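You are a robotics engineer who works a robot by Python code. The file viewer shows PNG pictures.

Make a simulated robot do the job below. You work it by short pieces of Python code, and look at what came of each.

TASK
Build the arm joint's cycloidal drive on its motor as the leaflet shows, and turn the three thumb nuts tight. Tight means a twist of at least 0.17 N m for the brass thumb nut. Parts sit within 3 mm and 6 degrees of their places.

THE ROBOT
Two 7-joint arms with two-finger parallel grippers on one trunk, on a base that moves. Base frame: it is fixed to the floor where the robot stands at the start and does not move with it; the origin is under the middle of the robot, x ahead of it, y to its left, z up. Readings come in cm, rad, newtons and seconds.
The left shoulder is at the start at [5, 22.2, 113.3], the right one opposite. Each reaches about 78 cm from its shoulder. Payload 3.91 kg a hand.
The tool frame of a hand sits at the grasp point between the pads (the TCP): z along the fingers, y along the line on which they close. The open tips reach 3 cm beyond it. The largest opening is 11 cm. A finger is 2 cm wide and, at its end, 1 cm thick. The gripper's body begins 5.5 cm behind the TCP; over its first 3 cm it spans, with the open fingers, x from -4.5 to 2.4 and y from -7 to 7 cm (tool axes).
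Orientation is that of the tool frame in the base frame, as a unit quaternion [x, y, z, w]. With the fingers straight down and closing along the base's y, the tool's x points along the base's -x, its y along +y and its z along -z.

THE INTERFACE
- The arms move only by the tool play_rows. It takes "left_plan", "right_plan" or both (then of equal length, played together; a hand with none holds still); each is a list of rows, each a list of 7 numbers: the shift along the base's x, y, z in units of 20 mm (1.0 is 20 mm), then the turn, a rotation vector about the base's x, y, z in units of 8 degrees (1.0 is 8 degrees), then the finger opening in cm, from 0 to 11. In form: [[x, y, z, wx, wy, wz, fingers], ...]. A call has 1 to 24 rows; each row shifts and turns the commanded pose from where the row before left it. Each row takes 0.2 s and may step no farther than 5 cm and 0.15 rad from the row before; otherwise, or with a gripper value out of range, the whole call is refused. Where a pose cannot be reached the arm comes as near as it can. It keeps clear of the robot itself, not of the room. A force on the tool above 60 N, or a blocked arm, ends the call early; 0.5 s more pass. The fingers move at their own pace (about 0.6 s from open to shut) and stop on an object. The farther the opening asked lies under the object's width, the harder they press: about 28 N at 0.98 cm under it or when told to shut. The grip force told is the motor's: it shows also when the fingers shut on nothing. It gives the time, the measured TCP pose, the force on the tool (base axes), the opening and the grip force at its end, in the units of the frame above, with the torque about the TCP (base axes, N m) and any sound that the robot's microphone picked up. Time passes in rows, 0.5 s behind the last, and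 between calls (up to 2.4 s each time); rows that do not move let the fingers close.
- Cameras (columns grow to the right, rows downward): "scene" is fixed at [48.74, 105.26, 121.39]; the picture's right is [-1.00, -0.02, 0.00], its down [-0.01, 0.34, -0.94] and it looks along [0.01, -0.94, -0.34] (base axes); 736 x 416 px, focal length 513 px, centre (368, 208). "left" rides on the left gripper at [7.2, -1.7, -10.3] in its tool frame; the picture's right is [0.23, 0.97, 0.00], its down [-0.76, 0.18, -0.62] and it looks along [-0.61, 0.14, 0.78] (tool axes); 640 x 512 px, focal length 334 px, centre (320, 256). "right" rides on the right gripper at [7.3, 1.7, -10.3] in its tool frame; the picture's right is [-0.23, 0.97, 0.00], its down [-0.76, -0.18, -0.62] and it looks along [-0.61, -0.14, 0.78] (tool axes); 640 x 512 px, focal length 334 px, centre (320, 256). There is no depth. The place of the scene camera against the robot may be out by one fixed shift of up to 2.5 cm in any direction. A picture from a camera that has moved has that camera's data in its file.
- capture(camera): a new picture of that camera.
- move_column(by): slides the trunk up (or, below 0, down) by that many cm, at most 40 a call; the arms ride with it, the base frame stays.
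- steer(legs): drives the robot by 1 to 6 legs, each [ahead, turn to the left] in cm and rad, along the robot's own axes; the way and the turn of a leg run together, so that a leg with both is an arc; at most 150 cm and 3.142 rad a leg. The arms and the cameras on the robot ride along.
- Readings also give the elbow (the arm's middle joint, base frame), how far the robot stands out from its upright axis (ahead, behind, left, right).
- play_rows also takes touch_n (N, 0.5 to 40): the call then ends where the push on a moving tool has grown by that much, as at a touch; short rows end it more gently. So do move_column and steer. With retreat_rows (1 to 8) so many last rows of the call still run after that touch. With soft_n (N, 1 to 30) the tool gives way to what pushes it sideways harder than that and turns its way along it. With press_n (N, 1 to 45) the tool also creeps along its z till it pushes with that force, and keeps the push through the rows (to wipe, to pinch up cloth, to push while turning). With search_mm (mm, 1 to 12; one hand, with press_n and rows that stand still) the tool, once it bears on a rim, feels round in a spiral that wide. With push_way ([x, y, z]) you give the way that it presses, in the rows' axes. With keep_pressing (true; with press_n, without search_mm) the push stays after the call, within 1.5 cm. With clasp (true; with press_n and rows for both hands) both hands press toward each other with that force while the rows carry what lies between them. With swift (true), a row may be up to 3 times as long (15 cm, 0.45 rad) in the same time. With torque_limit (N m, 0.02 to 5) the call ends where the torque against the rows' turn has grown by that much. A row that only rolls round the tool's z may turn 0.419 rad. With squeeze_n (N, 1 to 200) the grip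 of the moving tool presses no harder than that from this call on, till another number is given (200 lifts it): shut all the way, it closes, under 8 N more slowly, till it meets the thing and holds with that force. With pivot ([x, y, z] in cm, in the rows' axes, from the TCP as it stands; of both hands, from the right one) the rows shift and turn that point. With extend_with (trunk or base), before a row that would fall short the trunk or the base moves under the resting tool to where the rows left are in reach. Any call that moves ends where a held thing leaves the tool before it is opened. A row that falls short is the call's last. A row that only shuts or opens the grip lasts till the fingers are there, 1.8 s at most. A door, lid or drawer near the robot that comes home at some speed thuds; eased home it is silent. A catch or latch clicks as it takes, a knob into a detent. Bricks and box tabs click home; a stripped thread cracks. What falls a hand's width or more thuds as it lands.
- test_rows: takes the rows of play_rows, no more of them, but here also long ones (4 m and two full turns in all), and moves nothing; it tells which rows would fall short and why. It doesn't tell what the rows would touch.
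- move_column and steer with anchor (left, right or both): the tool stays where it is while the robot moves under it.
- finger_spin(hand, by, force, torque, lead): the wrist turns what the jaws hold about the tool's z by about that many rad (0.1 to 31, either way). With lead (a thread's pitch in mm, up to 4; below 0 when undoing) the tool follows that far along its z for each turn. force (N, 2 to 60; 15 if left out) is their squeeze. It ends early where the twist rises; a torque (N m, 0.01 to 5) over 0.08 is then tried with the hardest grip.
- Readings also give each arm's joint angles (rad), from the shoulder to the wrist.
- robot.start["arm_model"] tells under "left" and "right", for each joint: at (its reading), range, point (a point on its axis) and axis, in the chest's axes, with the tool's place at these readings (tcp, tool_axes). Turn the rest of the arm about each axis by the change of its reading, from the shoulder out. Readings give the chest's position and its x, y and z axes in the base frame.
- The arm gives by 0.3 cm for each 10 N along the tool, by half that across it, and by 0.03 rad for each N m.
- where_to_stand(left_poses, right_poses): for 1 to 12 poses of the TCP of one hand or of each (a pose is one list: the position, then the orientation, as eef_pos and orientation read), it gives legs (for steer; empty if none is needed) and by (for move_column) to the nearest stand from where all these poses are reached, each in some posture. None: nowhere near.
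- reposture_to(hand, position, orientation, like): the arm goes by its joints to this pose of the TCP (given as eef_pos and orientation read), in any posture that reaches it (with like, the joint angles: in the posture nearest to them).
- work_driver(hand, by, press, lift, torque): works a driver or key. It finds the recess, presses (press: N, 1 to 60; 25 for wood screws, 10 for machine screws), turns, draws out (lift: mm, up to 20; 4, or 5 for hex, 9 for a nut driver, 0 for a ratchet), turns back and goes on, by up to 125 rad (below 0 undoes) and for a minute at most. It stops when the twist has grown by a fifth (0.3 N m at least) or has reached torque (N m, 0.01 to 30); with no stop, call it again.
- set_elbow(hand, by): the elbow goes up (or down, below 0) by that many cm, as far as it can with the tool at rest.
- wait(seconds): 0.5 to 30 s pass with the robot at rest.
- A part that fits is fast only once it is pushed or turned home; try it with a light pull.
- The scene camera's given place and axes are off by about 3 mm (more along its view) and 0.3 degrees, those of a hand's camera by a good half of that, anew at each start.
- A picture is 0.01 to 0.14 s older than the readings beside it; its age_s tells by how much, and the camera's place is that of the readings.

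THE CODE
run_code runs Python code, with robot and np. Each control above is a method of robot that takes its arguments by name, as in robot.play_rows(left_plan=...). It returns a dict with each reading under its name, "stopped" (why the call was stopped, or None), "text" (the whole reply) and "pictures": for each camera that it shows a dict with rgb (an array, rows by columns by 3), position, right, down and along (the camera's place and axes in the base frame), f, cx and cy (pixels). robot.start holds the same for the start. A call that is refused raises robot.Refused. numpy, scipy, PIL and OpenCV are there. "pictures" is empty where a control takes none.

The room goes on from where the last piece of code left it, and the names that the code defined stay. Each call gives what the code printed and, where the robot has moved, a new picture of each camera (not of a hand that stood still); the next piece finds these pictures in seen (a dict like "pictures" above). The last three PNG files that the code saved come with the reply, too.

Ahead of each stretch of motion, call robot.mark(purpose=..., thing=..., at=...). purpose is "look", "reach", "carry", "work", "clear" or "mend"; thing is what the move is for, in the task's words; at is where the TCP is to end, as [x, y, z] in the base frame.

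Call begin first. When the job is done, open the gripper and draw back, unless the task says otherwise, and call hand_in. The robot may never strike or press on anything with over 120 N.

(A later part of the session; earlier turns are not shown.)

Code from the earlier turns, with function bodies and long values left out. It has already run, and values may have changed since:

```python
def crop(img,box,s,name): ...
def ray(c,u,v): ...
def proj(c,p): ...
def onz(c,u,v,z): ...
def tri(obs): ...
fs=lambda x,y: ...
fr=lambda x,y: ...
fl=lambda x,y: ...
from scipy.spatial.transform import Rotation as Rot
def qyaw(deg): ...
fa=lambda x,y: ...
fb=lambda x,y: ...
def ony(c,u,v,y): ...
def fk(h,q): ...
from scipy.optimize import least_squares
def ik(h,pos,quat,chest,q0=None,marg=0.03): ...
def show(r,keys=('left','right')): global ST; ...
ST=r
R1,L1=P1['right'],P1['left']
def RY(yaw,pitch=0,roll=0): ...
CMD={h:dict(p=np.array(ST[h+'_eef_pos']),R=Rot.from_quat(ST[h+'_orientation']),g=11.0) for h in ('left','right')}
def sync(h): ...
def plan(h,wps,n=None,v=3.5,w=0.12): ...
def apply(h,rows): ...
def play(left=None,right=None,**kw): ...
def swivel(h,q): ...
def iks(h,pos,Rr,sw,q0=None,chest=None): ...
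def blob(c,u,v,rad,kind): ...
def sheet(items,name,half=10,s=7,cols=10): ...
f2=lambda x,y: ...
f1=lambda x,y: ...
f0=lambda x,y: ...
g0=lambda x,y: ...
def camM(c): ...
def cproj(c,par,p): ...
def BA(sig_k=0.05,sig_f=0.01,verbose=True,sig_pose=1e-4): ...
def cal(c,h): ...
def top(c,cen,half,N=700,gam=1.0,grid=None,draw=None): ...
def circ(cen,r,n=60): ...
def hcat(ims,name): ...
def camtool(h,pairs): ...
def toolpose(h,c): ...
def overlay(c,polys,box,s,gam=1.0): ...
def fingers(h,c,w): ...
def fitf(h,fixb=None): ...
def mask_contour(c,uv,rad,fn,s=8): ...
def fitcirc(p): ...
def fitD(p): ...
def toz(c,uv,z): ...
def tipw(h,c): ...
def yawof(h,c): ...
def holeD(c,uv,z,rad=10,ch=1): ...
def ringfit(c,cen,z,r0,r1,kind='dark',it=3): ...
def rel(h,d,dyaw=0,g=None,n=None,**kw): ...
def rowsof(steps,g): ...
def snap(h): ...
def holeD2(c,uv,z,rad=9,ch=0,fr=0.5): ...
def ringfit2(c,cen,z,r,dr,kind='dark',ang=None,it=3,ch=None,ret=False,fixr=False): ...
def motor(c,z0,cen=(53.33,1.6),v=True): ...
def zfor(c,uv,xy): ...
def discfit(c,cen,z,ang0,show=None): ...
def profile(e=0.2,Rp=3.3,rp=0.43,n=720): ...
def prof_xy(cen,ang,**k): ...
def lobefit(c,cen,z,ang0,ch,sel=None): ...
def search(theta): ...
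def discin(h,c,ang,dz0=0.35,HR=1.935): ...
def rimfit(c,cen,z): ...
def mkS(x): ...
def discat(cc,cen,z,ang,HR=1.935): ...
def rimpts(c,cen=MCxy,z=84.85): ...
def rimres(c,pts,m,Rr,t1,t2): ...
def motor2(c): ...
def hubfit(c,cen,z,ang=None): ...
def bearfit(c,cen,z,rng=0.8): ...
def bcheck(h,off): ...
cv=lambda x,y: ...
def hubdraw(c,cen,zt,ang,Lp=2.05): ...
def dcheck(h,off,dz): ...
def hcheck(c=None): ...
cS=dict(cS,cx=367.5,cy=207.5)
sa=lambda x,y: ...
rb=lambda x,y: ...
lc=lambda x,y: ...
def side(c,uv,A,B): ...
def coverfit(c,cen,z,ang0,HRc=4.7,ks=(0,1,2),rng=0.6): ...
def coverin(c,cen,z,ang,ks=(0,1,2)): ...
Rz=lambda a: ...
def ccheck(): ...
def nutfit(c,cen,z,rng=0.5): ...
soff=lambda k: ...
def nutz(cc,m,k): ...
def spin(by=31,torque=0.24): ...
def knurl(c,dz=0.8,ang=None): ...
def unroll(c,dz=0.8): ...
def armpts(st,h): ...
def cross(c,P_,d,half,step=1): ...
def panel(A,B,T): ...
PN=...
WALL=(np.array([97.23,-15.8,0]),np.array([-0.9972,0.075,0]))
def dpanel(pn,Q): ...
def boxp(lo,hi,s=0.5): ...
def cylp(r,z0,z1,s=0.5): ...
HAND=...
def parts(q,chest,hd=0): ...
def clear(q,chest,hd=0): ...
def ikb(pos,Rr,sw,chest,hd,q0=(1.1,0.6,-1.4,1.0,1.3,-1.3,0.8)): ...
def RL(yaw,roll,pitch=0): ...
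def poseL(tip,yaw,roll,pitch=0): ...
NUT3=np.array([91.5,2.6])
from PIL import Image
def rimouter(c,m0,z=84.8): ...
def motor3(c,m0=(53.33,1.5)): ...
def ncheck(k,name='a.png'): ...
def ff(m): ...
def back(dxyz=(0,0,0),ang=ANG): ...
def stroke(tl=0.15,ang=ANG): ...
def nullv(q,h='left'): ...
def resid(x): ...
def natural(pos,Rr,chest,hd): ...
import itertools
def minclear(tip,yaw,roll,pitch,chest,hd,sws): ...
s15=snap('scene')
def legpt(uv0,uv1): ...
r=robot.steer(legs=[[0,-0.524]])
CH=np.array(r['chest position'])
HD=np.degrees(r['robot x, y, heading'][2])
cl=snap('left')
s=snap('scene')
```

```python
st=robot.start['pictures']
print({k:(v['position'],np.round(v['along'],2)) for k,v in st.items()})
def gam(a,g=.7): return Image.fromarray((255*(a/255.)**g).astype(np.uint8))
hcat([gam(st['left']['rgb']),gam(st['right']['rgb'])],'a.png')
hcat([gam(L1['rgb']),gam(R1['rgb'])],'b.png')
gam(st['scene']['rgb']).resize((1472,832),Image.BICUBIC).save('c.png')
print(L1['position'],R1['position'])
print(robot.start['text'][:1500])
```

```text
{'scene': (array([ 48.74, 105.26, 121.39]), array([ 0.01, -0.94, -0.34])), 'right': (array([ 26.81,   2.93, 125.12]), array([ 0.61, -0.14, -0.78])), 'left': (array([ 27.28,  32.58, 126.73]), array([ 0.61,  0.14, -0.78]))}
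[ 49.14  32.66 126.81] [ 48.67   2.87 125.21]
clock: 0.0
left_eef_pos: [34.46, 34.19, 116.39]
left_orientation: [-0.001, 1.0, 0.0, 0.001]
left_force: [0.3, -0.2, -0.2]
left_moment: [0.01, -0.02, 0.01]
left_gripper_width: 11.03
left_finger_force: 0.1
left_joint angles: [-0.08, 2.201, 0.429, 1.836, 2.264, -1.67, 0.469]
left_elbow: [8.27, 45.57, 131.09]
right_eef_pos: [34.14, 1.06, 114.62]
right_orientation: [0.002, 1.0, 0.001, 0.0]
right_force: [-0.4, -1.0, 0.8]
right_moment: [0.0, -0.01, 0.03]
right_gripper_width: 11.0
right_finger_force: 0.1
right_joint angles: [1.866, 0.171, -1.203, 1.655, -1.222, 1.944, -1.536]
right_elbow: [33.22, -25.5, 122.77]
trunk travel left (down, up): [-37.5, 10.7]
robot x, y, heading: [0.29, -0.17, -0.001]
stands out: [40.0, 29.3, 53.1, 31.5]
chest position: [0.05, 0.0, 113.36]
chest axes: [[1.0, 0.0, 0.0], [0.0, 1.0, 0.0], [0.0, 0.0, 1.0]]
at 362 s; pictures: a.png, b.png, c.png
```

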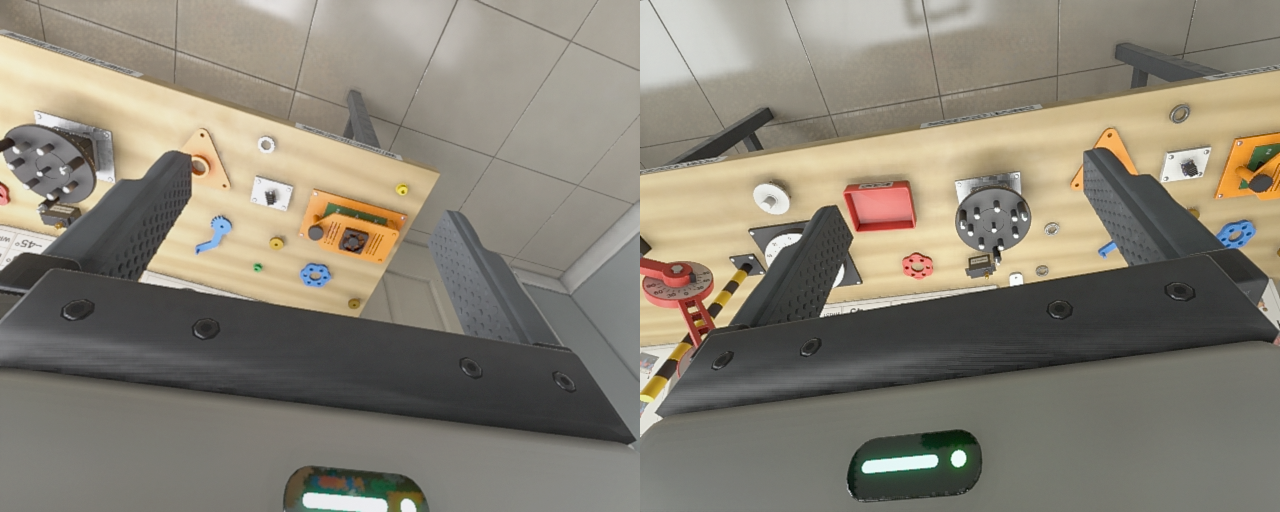

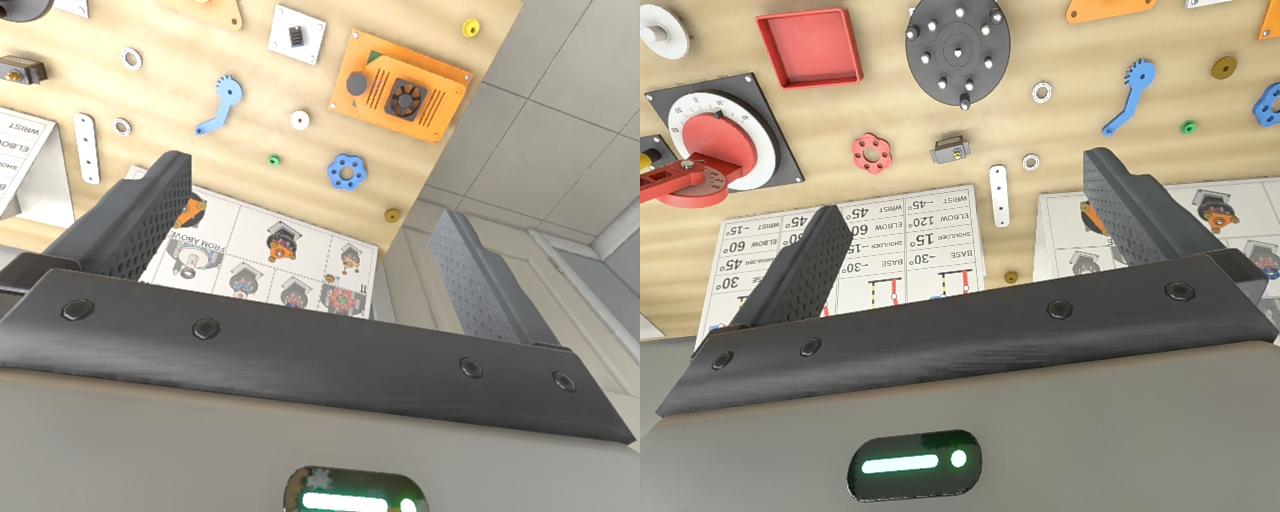

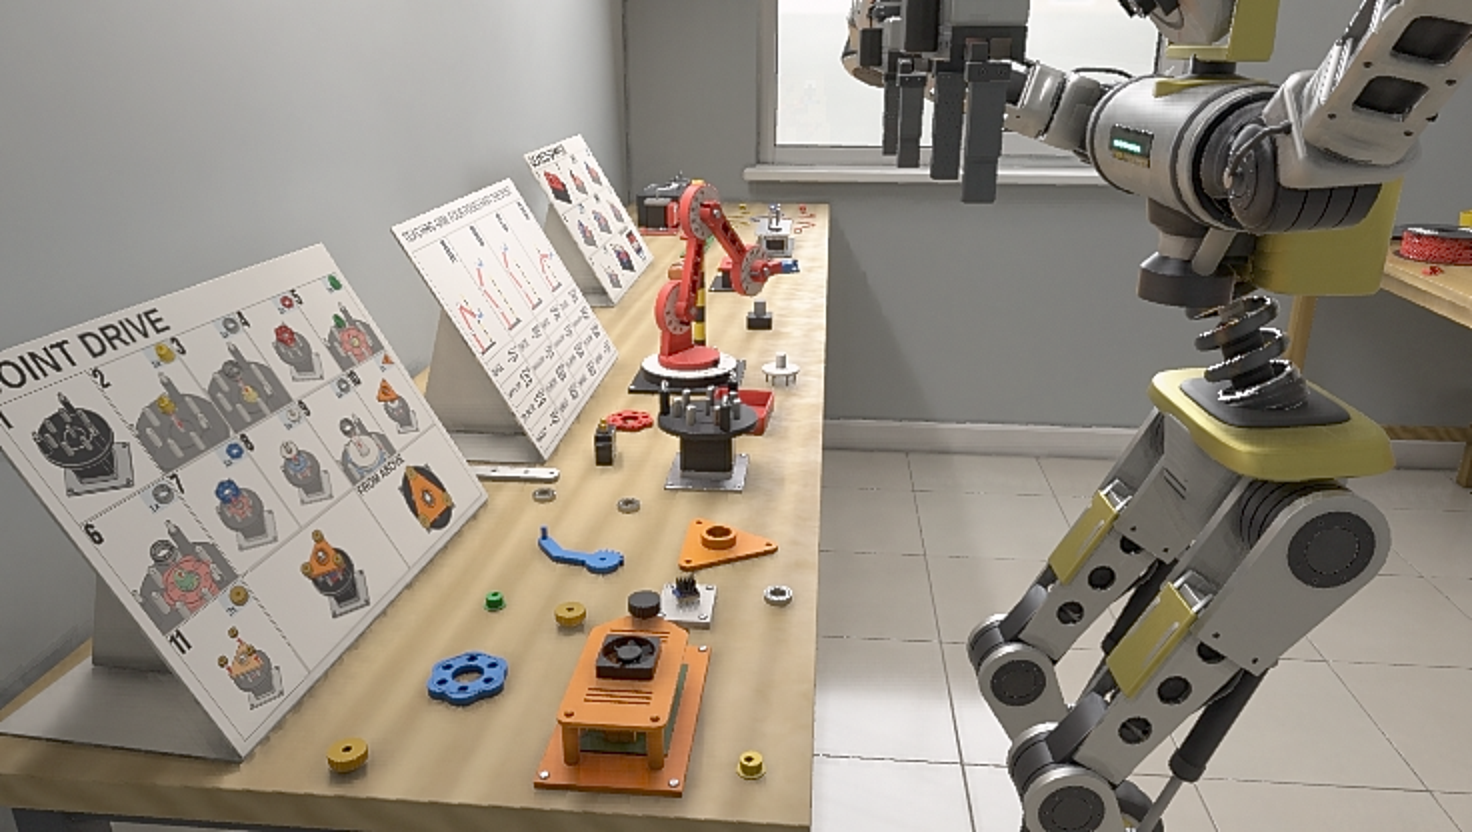

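```python
sl=cal(st['left'],'L'); sr=cal(st['right'],'R')
hcat([overlay(sl,[],(300,60,420,170),6,.6),overlay(sr,[],(450,20,620,130),6,.6)],'a.png')
overlay(sr,[],(0,80,170,190),6,.6).save('b.png')
for z in (0,2,5):
    print(z,onz(sl,354,92,z),onz(sr,478,47,z),onz(sr,129,111,z))
print('wheel top',[onz(cS,494,390,z) for z in (15,20,25)])
```

```text
0 [51.753 50.422  0.   ] [52.45  49.218  0.   ] [ 44.152 -70.885   0.   ]
2 [51.366 50.139  2.   ] [52.04  48.481  2.   ] [ 43.876 -69.705   2.   ]
5 [50.786 49.714  5.   ] [51.427 47.374  5.   ] [ 43.461 -67.935   5.   ]
wheel top [array([ 11.309, -24.629,  15.   ]), array([ 13.037, -18.574,  20.   ]), array([ 14.765, -12.518,  25.   ])]
at 362 s; pictures: a.png, b.png
```

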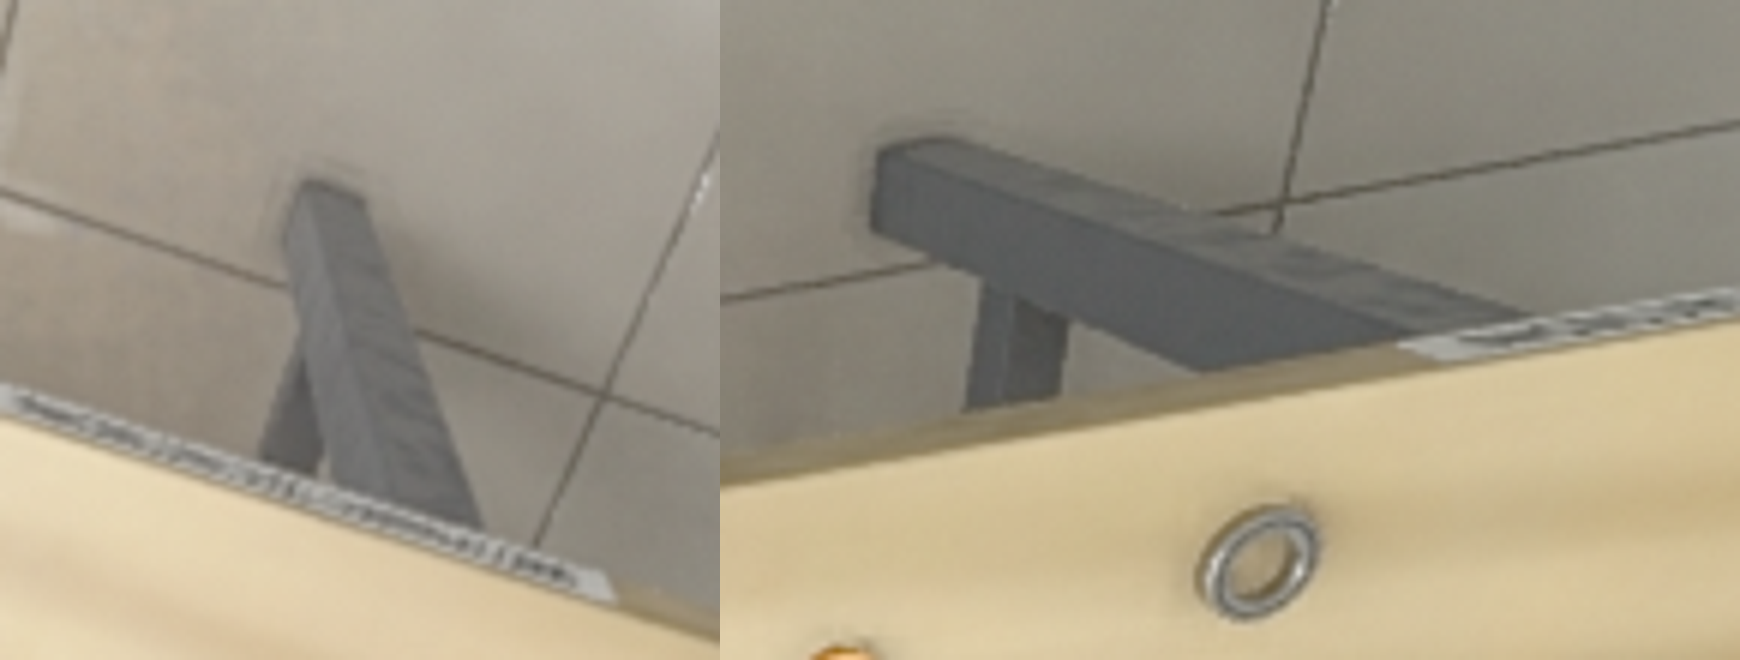

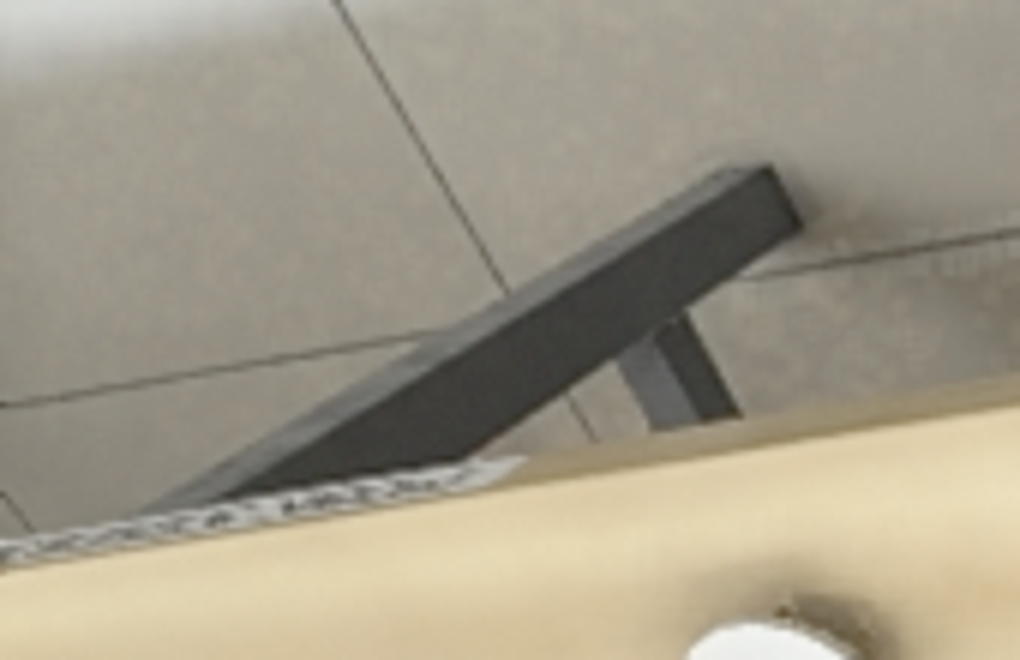

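```python
r=robot.steer(legs=[[0,-0.12]],touch_n=8); show(r); print(r['robot x, y, heading'],r['chest position'],r['stands out']); sync('left'); sync('right'); print(r['text'].split('\n')[-3:])
```

```text
t 363.5 stopped: stopped in leg 1: the robot was blocked (the scanner: something stands in the base's way); the commanded pose is now the measured one
left [60.95, 14.96, 109.36] rot [ -0.233  -0.278 -63.184] F [0.0, 0.0, -0.1] M [-0.01, 0.01, -0.01] w 3.34 gf 0.0 el [52.35, 42.57, 125.45] q [1.691, 1.176, -1.534, 2.236, 1.703, -1.653, 0.23]
right [44.23, -24.83, 116.49] rot [  0.      0.    -25.431] F [0.5, -0.1, -0.5] M [-0.03, 0.01, 0.01] w 3.07 gf 0.0 el [30.64, -50.12, 130.94] q [1.957, 0.988, -1.485, 2.363, -1.131, 1.7, -1.55]
[21.98, 0.15, -0.263] [22.0, -0.08, 124.03] [39.5, 29.3, 55.0, 52.0]
['chest axes: [[0.965, -0.2622, 0.0], [0.2622, 0.965, 0.0], [0.0, 0.0, 1.0]]', 'stops so far: 2', "stopped in leg 1: the robot was blocked (the scanner: something stands in the base's way); the commanded pose is now the measured one"]
at 364 s; pictures: scene
```

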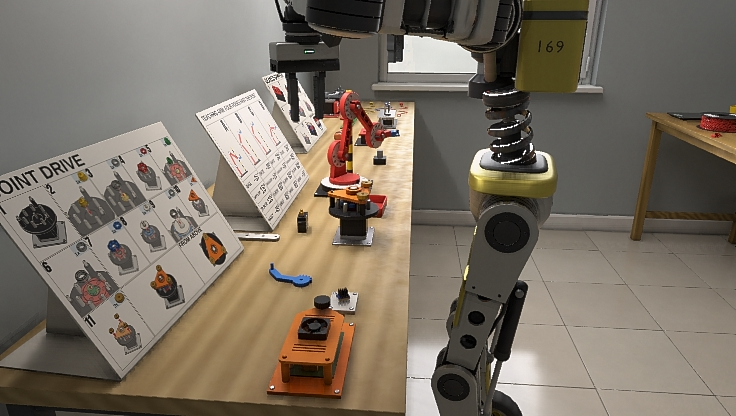

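```python
robot.mark(purpose='mend',thing='third brass thumb nut',at=[63.5,-6.5,104.7])
r=robot.move_column(by=-4.7); show(r,['left']); print(r['chest position'],r['stands out'])
r=robot.steer(legs=[[0,-0.5]]); show(r); print(r['robot x, y, heading'],r['chest position'],r['stands out']); sync('left'); sync('right'); print(r['text'].split('\n')[-2:])
```

```text
t 364.7 stopped: None
left [61.0, 15.01, 104.73] rot [ -0.233  -0.278 -63.184] F [0.0, 0.6, 0.9] M [0.01, 0.0, 0.01] w 3.34 gf 0.0 el [52.14, 42.43, 121.14] q [1.688, 1.176, -1.532, 2.236, 1.702, -1.653, 0.23]
[21.88, 0.01, 119.29] [39.5, 29.3, 55.0, 52.0]
t 366.6 stopped: None
left [63.37, -5.44, 104.57] rot [ -0.24   -0.246 -91.458] F [-0.6, -1.0, -0.5] M [-0.01, 0.02, -0.01] w 3.34 gf 0.2 el [68.78, 22.72, 120.99] q [1.686, 1.175, -1.532, 2.236, 1.7, -1.653, 0.232]
right [29.81, -32.52, 111.81] rot [  0.      0.    -53.745] F [0.1, -0.3, -0.3] M [-0.05, 0.03, -0.01] w 3.07 gf 0.0 el [5.89, -48.46, 125.93] q [1.951, 0.99, -1.482, 2.363, -1.133, 1.702, -1.55]
[21.65, -0.0, -0.757] [21.9, 0.02, 119.29] [39.5, 29.3, 55.0, 52.0]
['chest axes: [[0.7248, -0.6889, 0.0], [0.6889, 0.7248, -0.0002], [0.0002, 0.0001, 1.0]]', 'stops so far: 2']
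at 367 s; pictures: scene, right, left
```

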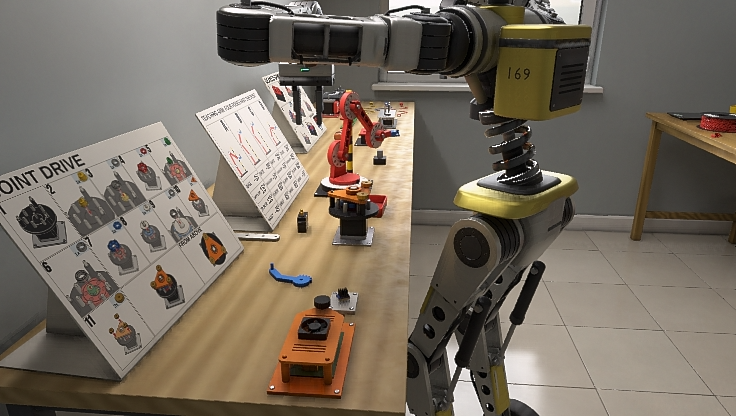

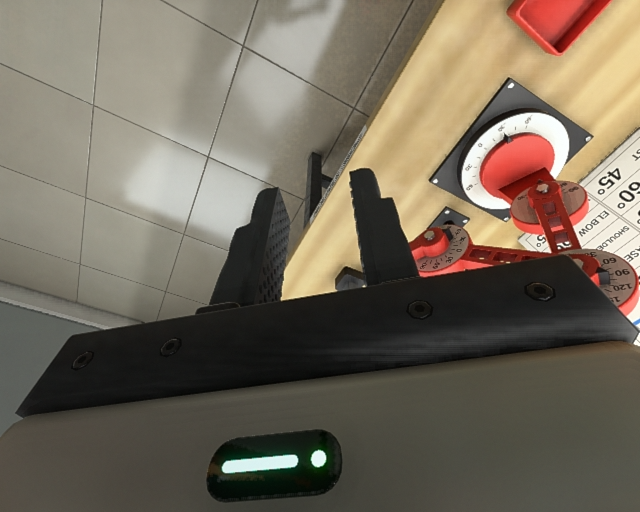

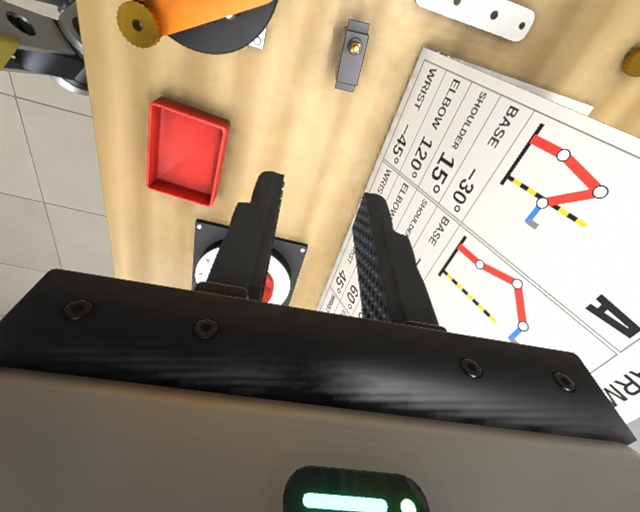

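```python
HD=np.degrees(np.arctan2(r['chest axes'][0][1],r['chest axes'][0][0])); CH=np.array(r['chest position']); print(HD,CH,swivel('left',np.array(r['left_joint angles'])))
L60=snap('left'); cL60=cal(L60,'L')
for cz in (119.29,123.9):
    chest=np.r_[CH[:2],cz]; res=[]
    for yaw,roll,pitch in itertools.product((-12,-17,-22),(4,5.5,7),(0,3,6)):
        o=minclear((91.5,2.6,78.55),yaw,roll,pitch,chest,HD,(-3,12)); res.append((min(x[1] for x in o),yaw,roll,pitch,[(x[0],x[1],float(x[2])) for x in o]))
    res.sort(key=lambda x:-x[0]); print(cz)
    for pt in (0,3,6):
        for x in [x for x in res if x[3]==pt][:2]: print('   ',x)
def panel(pn): return np.array([pn['A'],pn['A']+pn['u']*pn['Lu'],pn['A']+pn['u']*pn['Lu']+pn['v']*pn['Lv'],pn['A']+pn['v']*pn['Lv']])
def seg(a,b,n=30): return np.linspace(a,b,n)
pl=[seg(pn['A'],pn['A']+pn['v']*pn['Lv']*.7) for pn in PN]+[seg(pn['A'],pn['A']+pn['u']*20) for pn in PN]+[np.c_[circ(NUT3,1.23),np.full(60,79.25)]]
overlay(cL60,pl,(380,0,640,200),5,.8).save('a.png')
```

```text
-43.54532326170261 [ 21.9    0.02 119.29] -1.6207149121913949
119.29
    (0.51, -17, 7, 0, [('fore2', 0.62, 0.0), ('fore2', 0.51, 0.0)])
    (0.5, -22, 7, 0, [('fore2', 0.54, 0.0), ('fore2', 0.5, 0.0)])
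    (0.81, -17, 7, 3, [('fore2', 0.81, 0.0), ('fore2', 0.91, 0.0)])
    (0.72, -22, 7, 3, [('fore2', 0.72, 0.0), ('fore2', 0.72, 0.0)])
    (0.99, -17, 7, 6, [('boxW', 0.99, 0.0), ('boxW', 0.99, 0.0)])
    (0.85, -22, 5.5, 6, [('fore1', 0.85, 0.0), ('boxW', 0.89, 0.0)])
123.9
    (0.88, -17, 5.5, 0, [('fore2', 0.88, 0.0), ('fore2', 0.91, 0.0)])
    (0.84, -22, 5.5, 0, [('fore2', 0.84, 0.0), ('fore2', 0.85, 0.0)])
    (1.02, -17, 5.5, 3, [('fore2', 1.02, 0.0), ('fore2', 1.08, 0.0)])
    (0.97, -17, 4, 3, [('fore1', 0.97, 0.0), ('fore1', 1.01, 0.0)])
    (1.07, -12, 4, 6, [('boxW', 1.07, 0.13), ('boxW', 1.07, 0.13)])
    (0.87, -17, 4, 6, [('boxW', 0.87, 0.03), ('boxW', 0.87, 0.03)])
at 367 s; pictures: a.png
```

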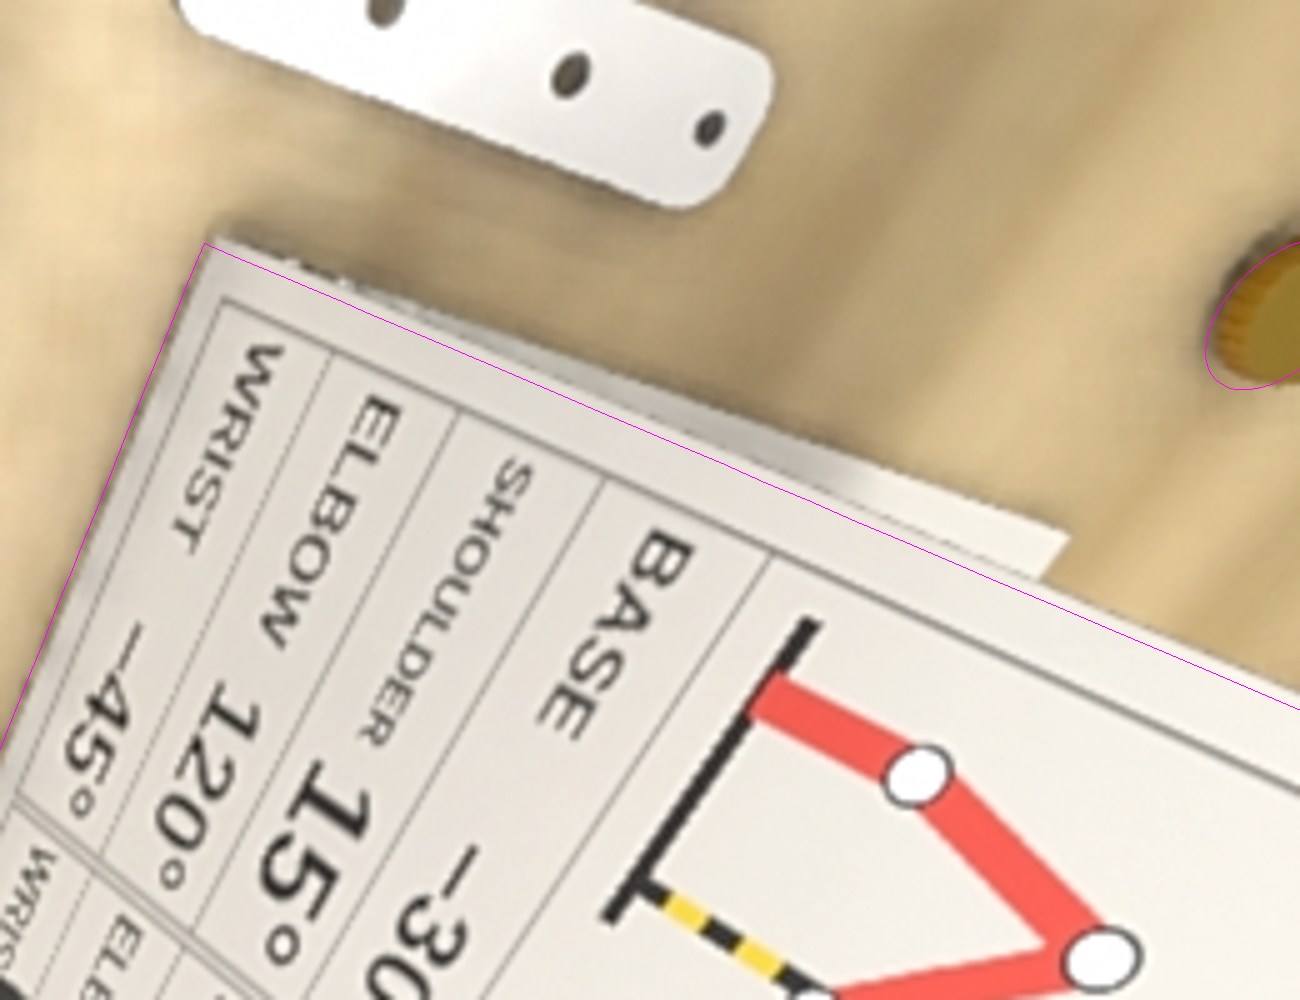

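```python
from scipy.optimize import minimize
def handclear(pos,Rr):
    Rm=Rr.as_matrix(); res={}
    for k,v in HAND.items():
        Q=v@Rm.T+pos
        for nm,d in (('1',dpanel(PN[0],Q)),('2',dpanel(PN[1],Q)),('W',(Q-WALL[0])@WALL[1])): res[k+nm]=round(float(d.min()),2)
    return dict(sorted(res.items(),key=lambda kv:kv[1])[:3])
def best(z,x0,ref,lam=0.02):
    def f(x):
        c_=handclear(np.r_[x[:2],z],RL(x[2],x[3],x[4])); v=np.array(list(c_.values()))
        return 0.15*np.log(np.exp(-np.minimum(v,2.2)/0.15).sum())+lam*(((x-ref)*[1,1,.15,.3,.3])**2).sum()
    s=minimize(f,x0,method='Nelder-Mead',options=dict(maxfev=250,xatol=.03,fatol=.005,initial_simplex=np.vstack([x0,x0+np.diag([.5,.5,4,2,2])]))); return s.x
x=np.array([91.5,2.3,-17,5.2,1.2]); ref=x.copy()
for z in (84,86,88,90,92,94,96,98,100,102,104,106):
    x=best(z,x,ref); ref=0.5*ref+0.5*x; print(z,np.round(x,1),handclear(np.r_[x[:2],z],RL(*x[2:])))
```

```text
84 [ 91.3   3.  -18.1   4.4   1. ] {'boxW': 2.2, 'cam2': 2.2, 'ft1': 2.84}
86 [ 91.3   3.  -18.7   4.2   1. ] {'boxW': 2.2, 'cam2': 2.2, 'ft1': 2.32}
88 [ 90.7   3.  -18.4   3.6   4.2] {'boxW': 2.17, 'rail1': 2.18, 'ft1': 2.18}
90 [ 91.    2.6 -21.5   5.4   5. ] {'boxW': 1.77, 'rail1': 1.78, 'ft2': 1.87}
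92 [ 91.5   2.1 -21.2   6.6   5.3] {'boxW': 1.27, 'rail1': 1.32, 'rail2': 1.44}
94 [ 91.7   0.9 -17.9  11.7   5.2] {'cam2': 1.22, 'rail2': 1.25, 'rail1': 1.26}
96 [90.9 -0.7 -5.1 11.   4.6] {'rail2': 2.04, 'cam2': 2.04, 'rail1': 2.06}
98 [91.7 -0.5 -4.2 13.9  0.3] {'rail2': 2.15, 'boxW': 2.15, 'rail1': 2.22}
100 [91.6 -0.  -3.1 10.4 -0.2] {'rail2': 2.19, 'boxW': 2.2, 'rail1': 2.64}
102 [91.5 -0.  -5.6 11.2  1. ] {'boxW': 2.2, 'rail2': 2.71, 'fing2': 3.27}
104 [91.5 -0.  -5.6 11.2  1. ] {'boxW': 2.2, 'fing1': 3.23, 'fing2': 3.25}
106 [91.5 -0.  -5.6 11.2  1. ] {'boxW': 2.2, 'fing1': 2.9, 'fing2': 3.22}
at 367 s; pictures: none, as the robot has not moved
```

```python
robot.mark(purpose='reach',thing='third brass thumb nut',at=[91.5,2.3,81.5])
r=robot.move_column(by=4.6); show(r,['left']); sync('left'); sync('right'); CH=np.array(r['chest position']); print(CH)
rows=plan('left',[((76,-2.5,111),RL(-45,2,0),3.6),((86.5,-0.3,111),RL(-13,5,1),3.8),((91.2,0.2,109.3),RL(-8,6,2),3.8)],n=15)
print(np.round([np.linalg.norm(x[:3])*2 for x in rows],1),np.round([np.radians(np.linalg.norm(x[3:6])*8) for x in rows],3))
p=CMD['left']['p'].copy(); Rr=CMD['left']['R']; mc=[]
for x in rows:
    p=p+np.array(x[:3])*2; Rr=Rot.from_rotvec(np.array(x[3:6])*8,degrees=True)*Rr; mc.append(list(handclear(p,Rr).items())[0])
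print(mc); t=robot.test_rows(left_plan=rows); print(t['text'])
if min(v for k,v in mc)>1.8 and 'every row' in t['text']:
    r=play(left=rows); L61=snap('left'); cL61=cal(L61,'L'); print(swivel('left',np.array(r['left_joint angles'])),clear(np.array(r['left_joint angles']),np.array(r['chest position']),HD))
    pl=[seg(pn['A']+pn['v']*pn['Lv']*.1,pn['A']+pn['v']*pn['Lv']) for pn in PN]+[seg(pn['A']+pn['v']*pn['Lv'],pn['A']+pn['v']*pn['Lv']+pn['u']*15) for pn in PN]+[np.c_[circ(NUT3,1.23),np.full(60,79.25)]]
    overlay(cL61,pl,(0,0,640,360),2.4,.8).save('a.png')
```

```text
t 369.0 stopped: the arm was blocked (the scanner: something stands in the trunk's way); the commanded pose is now the measured one
left [63.37, -5.48, 107.06] rot [ -0.24   -0.246 -91.538] F [-0.2, -0.1, 0.2] M [0.0, 0.01, -0.01] w 3.34 gf 0.0 el [68.76, 22.63, 123.11] q [1.691, 1.173, -1.527, 2.234, 1.707, -1.66, 0.234]
[ 21.77  -0.09 121.48]
[1.1 1.8 1.8 1.9 1.9 1.9 1.9 1.9 1.9 2.  2.1 2.2 2.5 3.2 1.4] [0.066 0.111 0.111 0.111 0.111 0.111 0.111 0.11  0.111 0.111 0.111 0.111 0.102 0.059 0.024]
[('fing2', 16.07), ('fing2', 15.09), ('fing2', 14.07), ('fing2', 12.99), ('fing2', 11.86), ('fing2', 10.66), ('fing2', 9.38), ('fing2', 8.05), ('fing2', 6.91), ('fing2', 6.07), ('fing2', 5.06), ('fing2', 4.0), ('fing2', 3.39), ('fing2', 2.82), ('boxW', 2.22)]
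every row is in reach
t 372.4 stopped: None
left [91.18, 0.33, 109.53] rot [ 5.936  2.349 -7.575] F [0.5, 0.9, -0.3] M [-0.05, 0.03, -0.04] w 3.82 gf 0.2 el [70.4, 17.38, 124.22] q [1.733, 0.976, -1.604, 1.011, 1.534, -1.799, 0.648]
["left joints allow a turn about the tool's z of: [3.665, -2.269]", 'stops so far: 3']
-2.6487193039472388 ({'wristW': 2.32, 'boxW': 2.39, 'fing2': 3.19, 'cableW': 3.33}, array([-45.549,  -7.672]))
Traceback (most recent call last):
  File "code136", line 12, in <module>
    overlay(cL61,pl,(0,0,640,360),2.4,.8).save('a.png')
    ~~~~~~~^^^^^^^^^^^^^^^^^^^^^^^^^^^^^^
  File "code15", line 15, in overlay
    im=Image.fromarray((255*(c['rgb']/255.)**gam).astype(np.uint8)).crop(box); im=im.resize((im.width*s,im.height*s),Image.BICUBIC); d=ImageDraw.Draw(im)
                                                                                  ~~~~~~~~~^^^^^^^^^^^^^^^^^^^^^^^^^^^^^^^^^^^^^^^^
TypeError: 'float' object cannot be interpreted as an integer
at 372 s; pictures: scene, right, left
```

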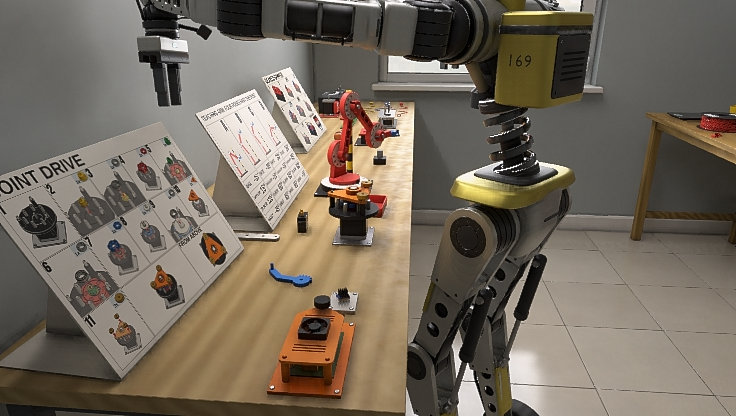

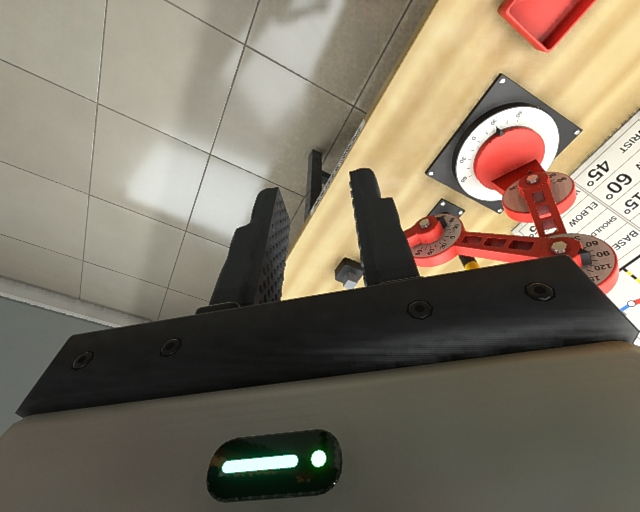

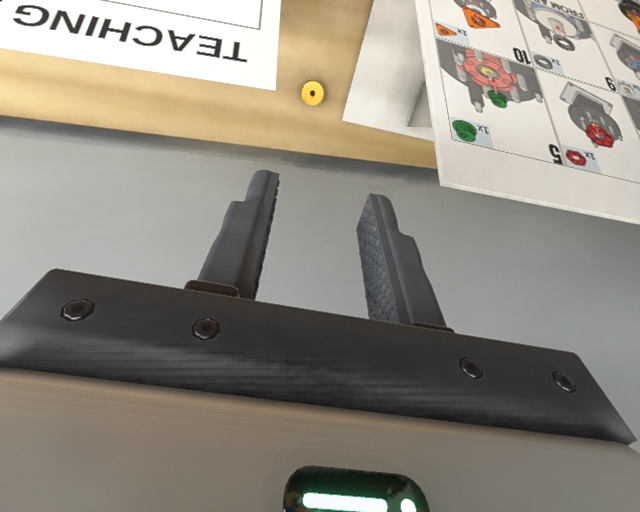

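```python
x3=nutfit(cL61,NUT3,79.25,0.9); print('nut',x3)
pl=[seg(pn['A']+pn['v']*pn['Lv']*.1,pn['A']+pn['v']*pn['Lv']) for pn in PN]+[seg(pn['A']+pn['v']*pn['Lv'],pn['A']+pn['v']*pn['Lv']+pn['u']*15) for pn in PN]+[np.c_[circ(x3,1.23),np.full(60,79.25)]]
wd=np.array([0.075,0.997,0]); pl.append(seg(WALL[0]+[0,0,78.05]+wd*0,WALL[0]+[0,0,78.05]+wd*30))
overlay(cL61,pl,(200,0,520,220),5,.8).save('a.png')
S61=snap('scene'); overlay(dict(cS,rgb=S61['rgb']),pl[:4],(100,0,300,160),6,.8).save('b.png')
for pn,uv in ((PN[0],(440,184)),(PN[1],(276,90))):
    T=pn['A']+pn['v']*pn['Lv']; print(T,proj(cL61,T),onz(cL61,*uv,T[2]),proj(cS,T))
```

```text
nut [ 91.945   2.767   0.265 101.   ]
[ 90.496   7.175 104.35 ] [442.853 176.384] [ 90.923   7.157 104.35 ] [160.616 120.653]
[ 86.75   -1.525 104.25 ] [273.113  82.541] [ 87.025  -1.403 104.25 ] [194.7   113.561]
at 372 s; pictures: a.png, b.png
```

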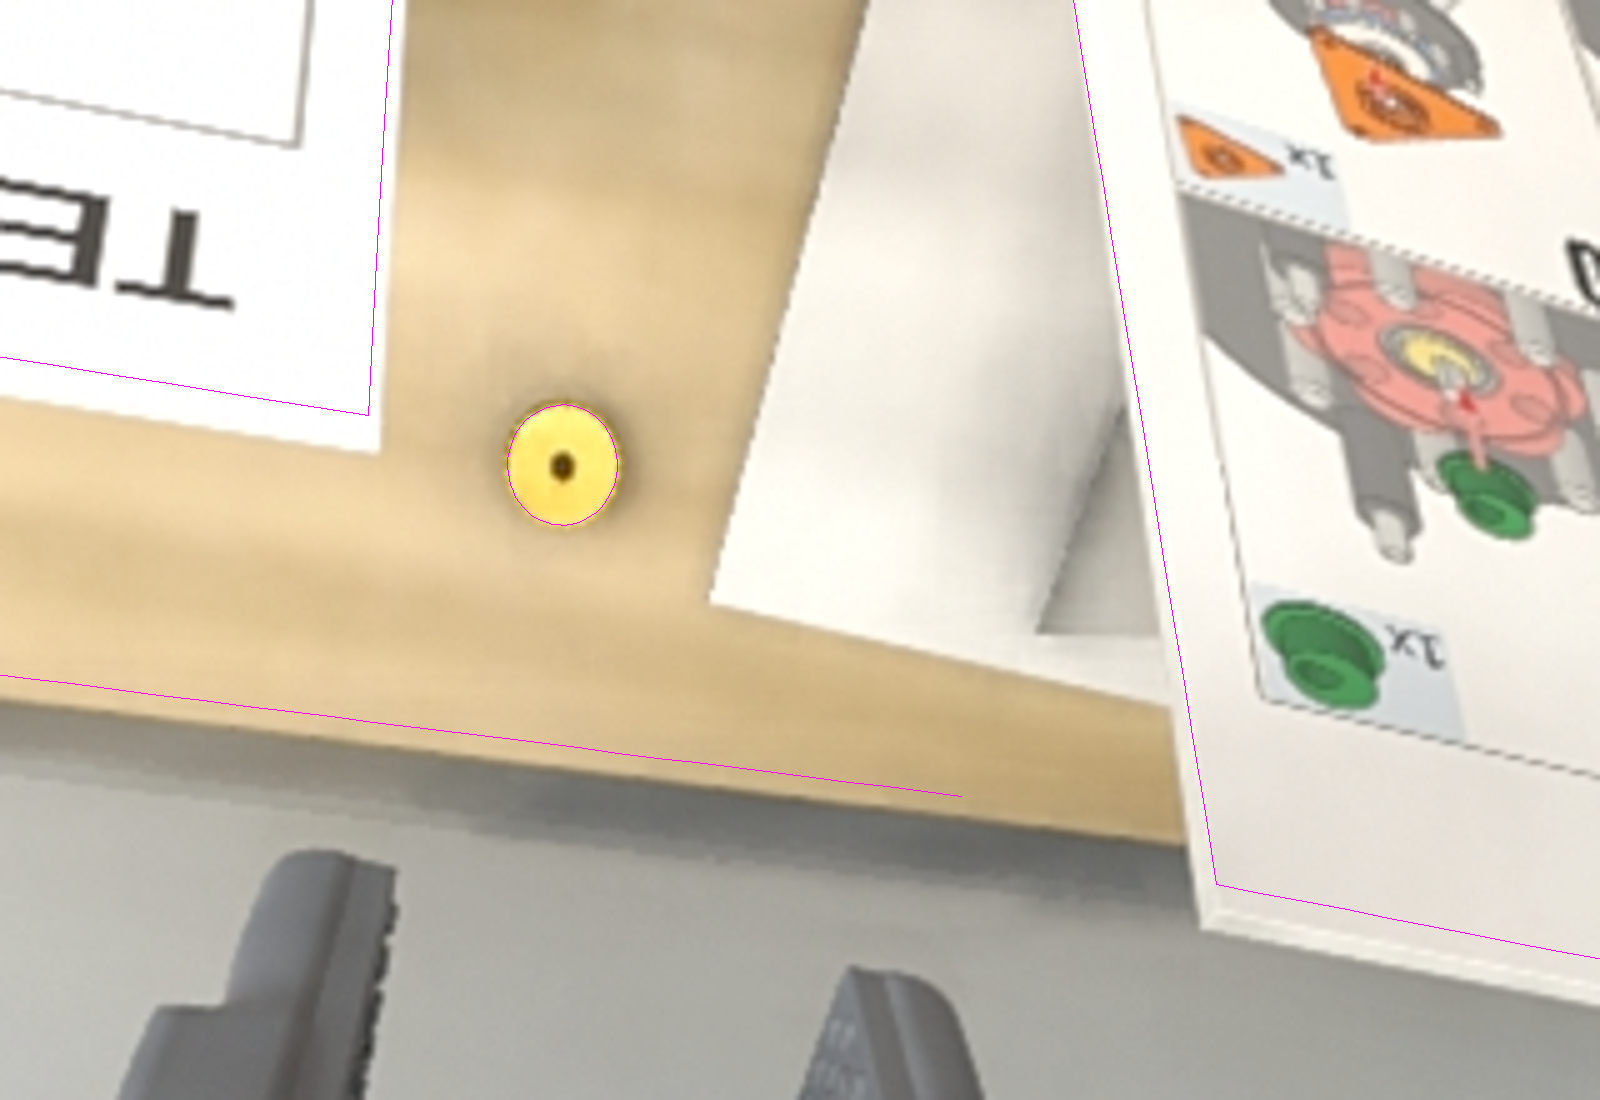

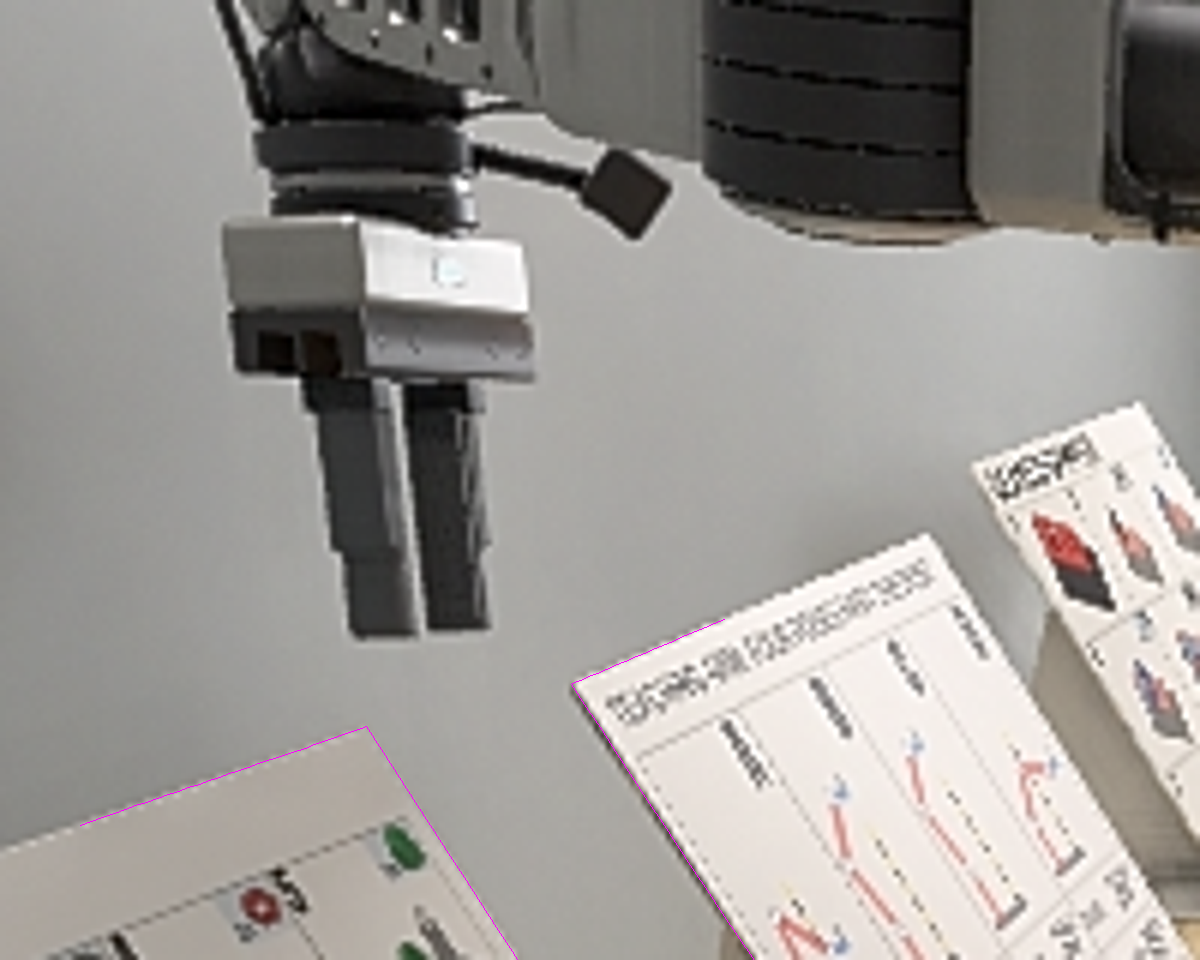

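```python
pT,RT=toolpose('left',L61); print(pT,ST['left_eef_pos'],CMD['left']['p'],yawof('left',L61))
off=CMD['left']['p']-pT; print(off)
PN0=[dict(p_) for p_ in PN]; WALL0=WALL
PN[0]['A']=PN0[0]['A']+[0.25,-0.05,0]+off*[1,1,0]; PN[1]['A']=PN0[1]['A']+[0.22,0.12,0]+off*[1,1,0]; WALL=(WALL0[0]+[0.4,0,0]+off*[1,1,0],WALL0[1])
N3=x3[:2]+off[:2]-[0.1,0.05]; print('nut',N3)
CH=np.array(ST['chest position']); q=np.array(ST['left_joint angles']); 
pf=Rz(HD).apply(fk('left',q)[0])+CH; print('fk',pf); CHe=CH+(CMD['left']['p']-pf); print(CHe)
res=[]
for yaw,roll,pitch in itertools.product((-14,-18,-22),(4,5,6,7),(1,2.5,4)):
    o=minclear((*N3,78.55),yaw,roll,pitch,CHe,HD,(-5,10)); res.append((min(x[1] for x in o),yaw,roll,pitch,[(x[0],x[1],float(x[2])) for x in o]))
res.sort(key=lambda x:-x[0])
for pt in (1,2.5,4):
    for x in [x for x in res if x[3]==pt][:3]: print('   ',x)
```

```text
[ 91.131   0.363 109.448] [91.18, 0.33, 109.53] [ 91.2   0.2 109.3] [ 5.861  2.208 -7.688]
[ 0.069 -0.163 -0.148]
nut [91.914  2.554]
fk [ 90.991   0.244 109.435]
[ 21.989  -0.134 121.395]
    (0.8, -18, 6, 1, [('fore1', 0.8, 0.0), ('fore1', 0.83, 0.0)])
    (0.79, -14, 6, 1, [('fore1', 0.79, 0.0), ('fore1', 0.83, 0.0)])
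    (0.77, -22, 6, 1, [('fore1', 0.77, 0.0), ('fore1', 0.83, 0.0)])
    (0.89, -14, 6, 2.5, [('fore1', 0.89, 0.0), ('fore1', 0.94, 0.0)])
    (0.89, -18, 6, 2.5, [('fore1', 0.89, 0.0), ('fore1', 0.95, 0.0)])
    (0.89, -22, 6, 2.5, [('fore1', 0.89, 0.0), ('fore1', 0.98, 0.0)])
    (1.06, -18, 6, 4, [('fore1', 1.06, 0.0), ('fore2', 1.09, 0.0)])
    (0.96, -22, 6, 4, [('fore2', 0.96, 0.0), ('fore2', 1.01, 0.0)])
    (0.93, -14, 6, 4, [('cam2', 0.93, 0.0), ('cam2', 0.93, 0.0)])
at 372 s; pictures: none, as the robot has not moved
```

```python
GR=(-18,6.2,2.0); pPre,RPre=poseL((*N3,80.7),*GR)
WPS=[((91.9,-0.1,100),RL(-7,9,2),3.8),((91.8,-0.1,96.5),RL(-9,10,4),3.8),((92.0,0.85,94),RL(-16,10.3,5),3.8),((91.85,1.85,92),RL(-20,7.5,5),3.8),((91.5,2.35,90),RL(-20,6.2,4.5),3.8),((91.7,2.3,86.5),RL(-18,6.2,2.5),3.8),(pPre,RPre,3.8)]
rows=plan('left',WPS,n=24,v=1.5,w=0.05)
def along(rows,full=True):
    p=CMD['left']['p'].copy(); Rr=CMD['left']['R']
    for x in rows:
        p=p+np.array(x[:3])*2; Rr=Rot.from_rotvec(np.array(x[3:6])*8,degrees=True)*Rr
        q,e,_,_=ikb(p,Rr,3,CHe,HD); print(np.round(p,1),clear(q,CHe,HD)[0],e)
along(rows); print(robot.test_rows(left_plan=rows)['text'])
```

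```text
[ 91.3   0.2 108.6] {'wristW': 2.56, 'boxW': 2.6, 'fing2': 2.76, 'fing1': 3.18} 0.0
[ 91.5   0.1 107.4] {'wristW': 2.4, 'boxW': 2.45, 'fing2': 2.67, 'fing1': 2.78} 0.0
[ 91.6   0.  106.2] {'wristW': 2.27, 'boxW': 2.32, 'fing1': 2.76, 'fing2': 2.85} 0.0
[ 91.7  -0.  105. ] {'wristW': 2.17, 'boxW': 2.22, 'fing1': 2.94, 'fing2': 3.0} 0.0
[ 91.8  -0.  103.8] {'wristW': 2.08, 'boxW': 2.14, 'cableW': 3.07, 'fing2': 3.13} 0.0
[ 91.8  -0.1 102.6] {'wristW': 2.01, 'boxW': 2.08, 'cableW': 3.0, 'fing2': 3.24} 0.0
[ 91.9  -0.1 101.5] {'wristW': 1.97, 'boxW': 2.05, 'rail2': 2.6, 'cableW': 2.96} 0.0
[ 91.9  -0.1 100.3] {'rail2': 1.95, 'wristW': 1.95, 'boxW': 2.04, 'rail1': 2.64} 0.0
[91.9 -0.1 99. ] {'rail1': 1.61, 'wristW': 1.83, 'rail2': 1.84, 'boxW': 1.95} 0.0
[91.8 -0.1 97.8] {'rail1': 0.9, 'wristW': 1.7, 'rail2': 1.83, 'boxW': 1.87} 0.0
[91.8 -0.1 96.7] {'rail1': 0.92, 'wristW': 1.56, 'boxW': 1.77, 'rail2': 1.84} 0.0
[91.8  0.  95.8] {'rail1': 0.99, 'wristW': 1.54, 'boxW': 1.64, 'rail2': 1.69} 0.0
[91.9  0.4 95. ] {'rail1': 0.92, 'boxW': 1.5, 'cam2': 1.5, 'wristW': 1.51} 0.0
[92.   0.8 94.2] {'rail1': 0.93, 'cam2': 1.17, 'boxW': 1.39, 'rail2': 1.4} 0.0
[92.   1.2 93.3] {'cam2': 0.94, 'rail1': 1.0, 'boxW': 1.38, 'rail2': 1.51} 0.0
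[91.9  1.7 92.3] {'cam2': 0.91, 'rail1': 1.06, 'boxW': 1.44, 'rail2': 1.59} 0.0
[91.7  2.1 91.3] {'cam2': 1.22, 'rail1': 1.36, 'boxW': 1.63, 'rail2': 1.82} 0.0
[91.5  2.3 90.1] {'cam2': 1.47, 'rail1': 1.69, 'ft2': 1.8, 'boxW': 1.87} 0.0
[91.5  2.3 88.9] {'cam2': 1.3, 'wrist2': 1.67, 'ft2': 1.7, 'boxW': 1.96} 0.0
[91.6  2.3 87.7] {'cam2': 1.1, 'wrist2': 1.14, 'ft2': 1.73, 'fore1': 1.75} 0.0
[91.7  2.3 86.5] {'cam2': 0.96, 'wrist2': 1.16, 'fore1': 1.47, 'fore2': 1.68} 0.0
[91.8  2.3 85.3] {'cam2': 1.04, 'wrist2': 1.11, 'fore1': 1.28, 'fore2': 1.45} 0.0
[91.9  2.2 84.2] {'wrist2': 0.77, 'fore1': 1.11, 'cam2': 1.19, 'fore2': 1.32} 0.0
[91.9  2.2 83.7] {'wrist2': 0.67, 'fore1': 1.09, 'fore2': 1.23, 'cam2': 1.25} 0.0
every row is in reach
at 372 s; pictures: scene
```

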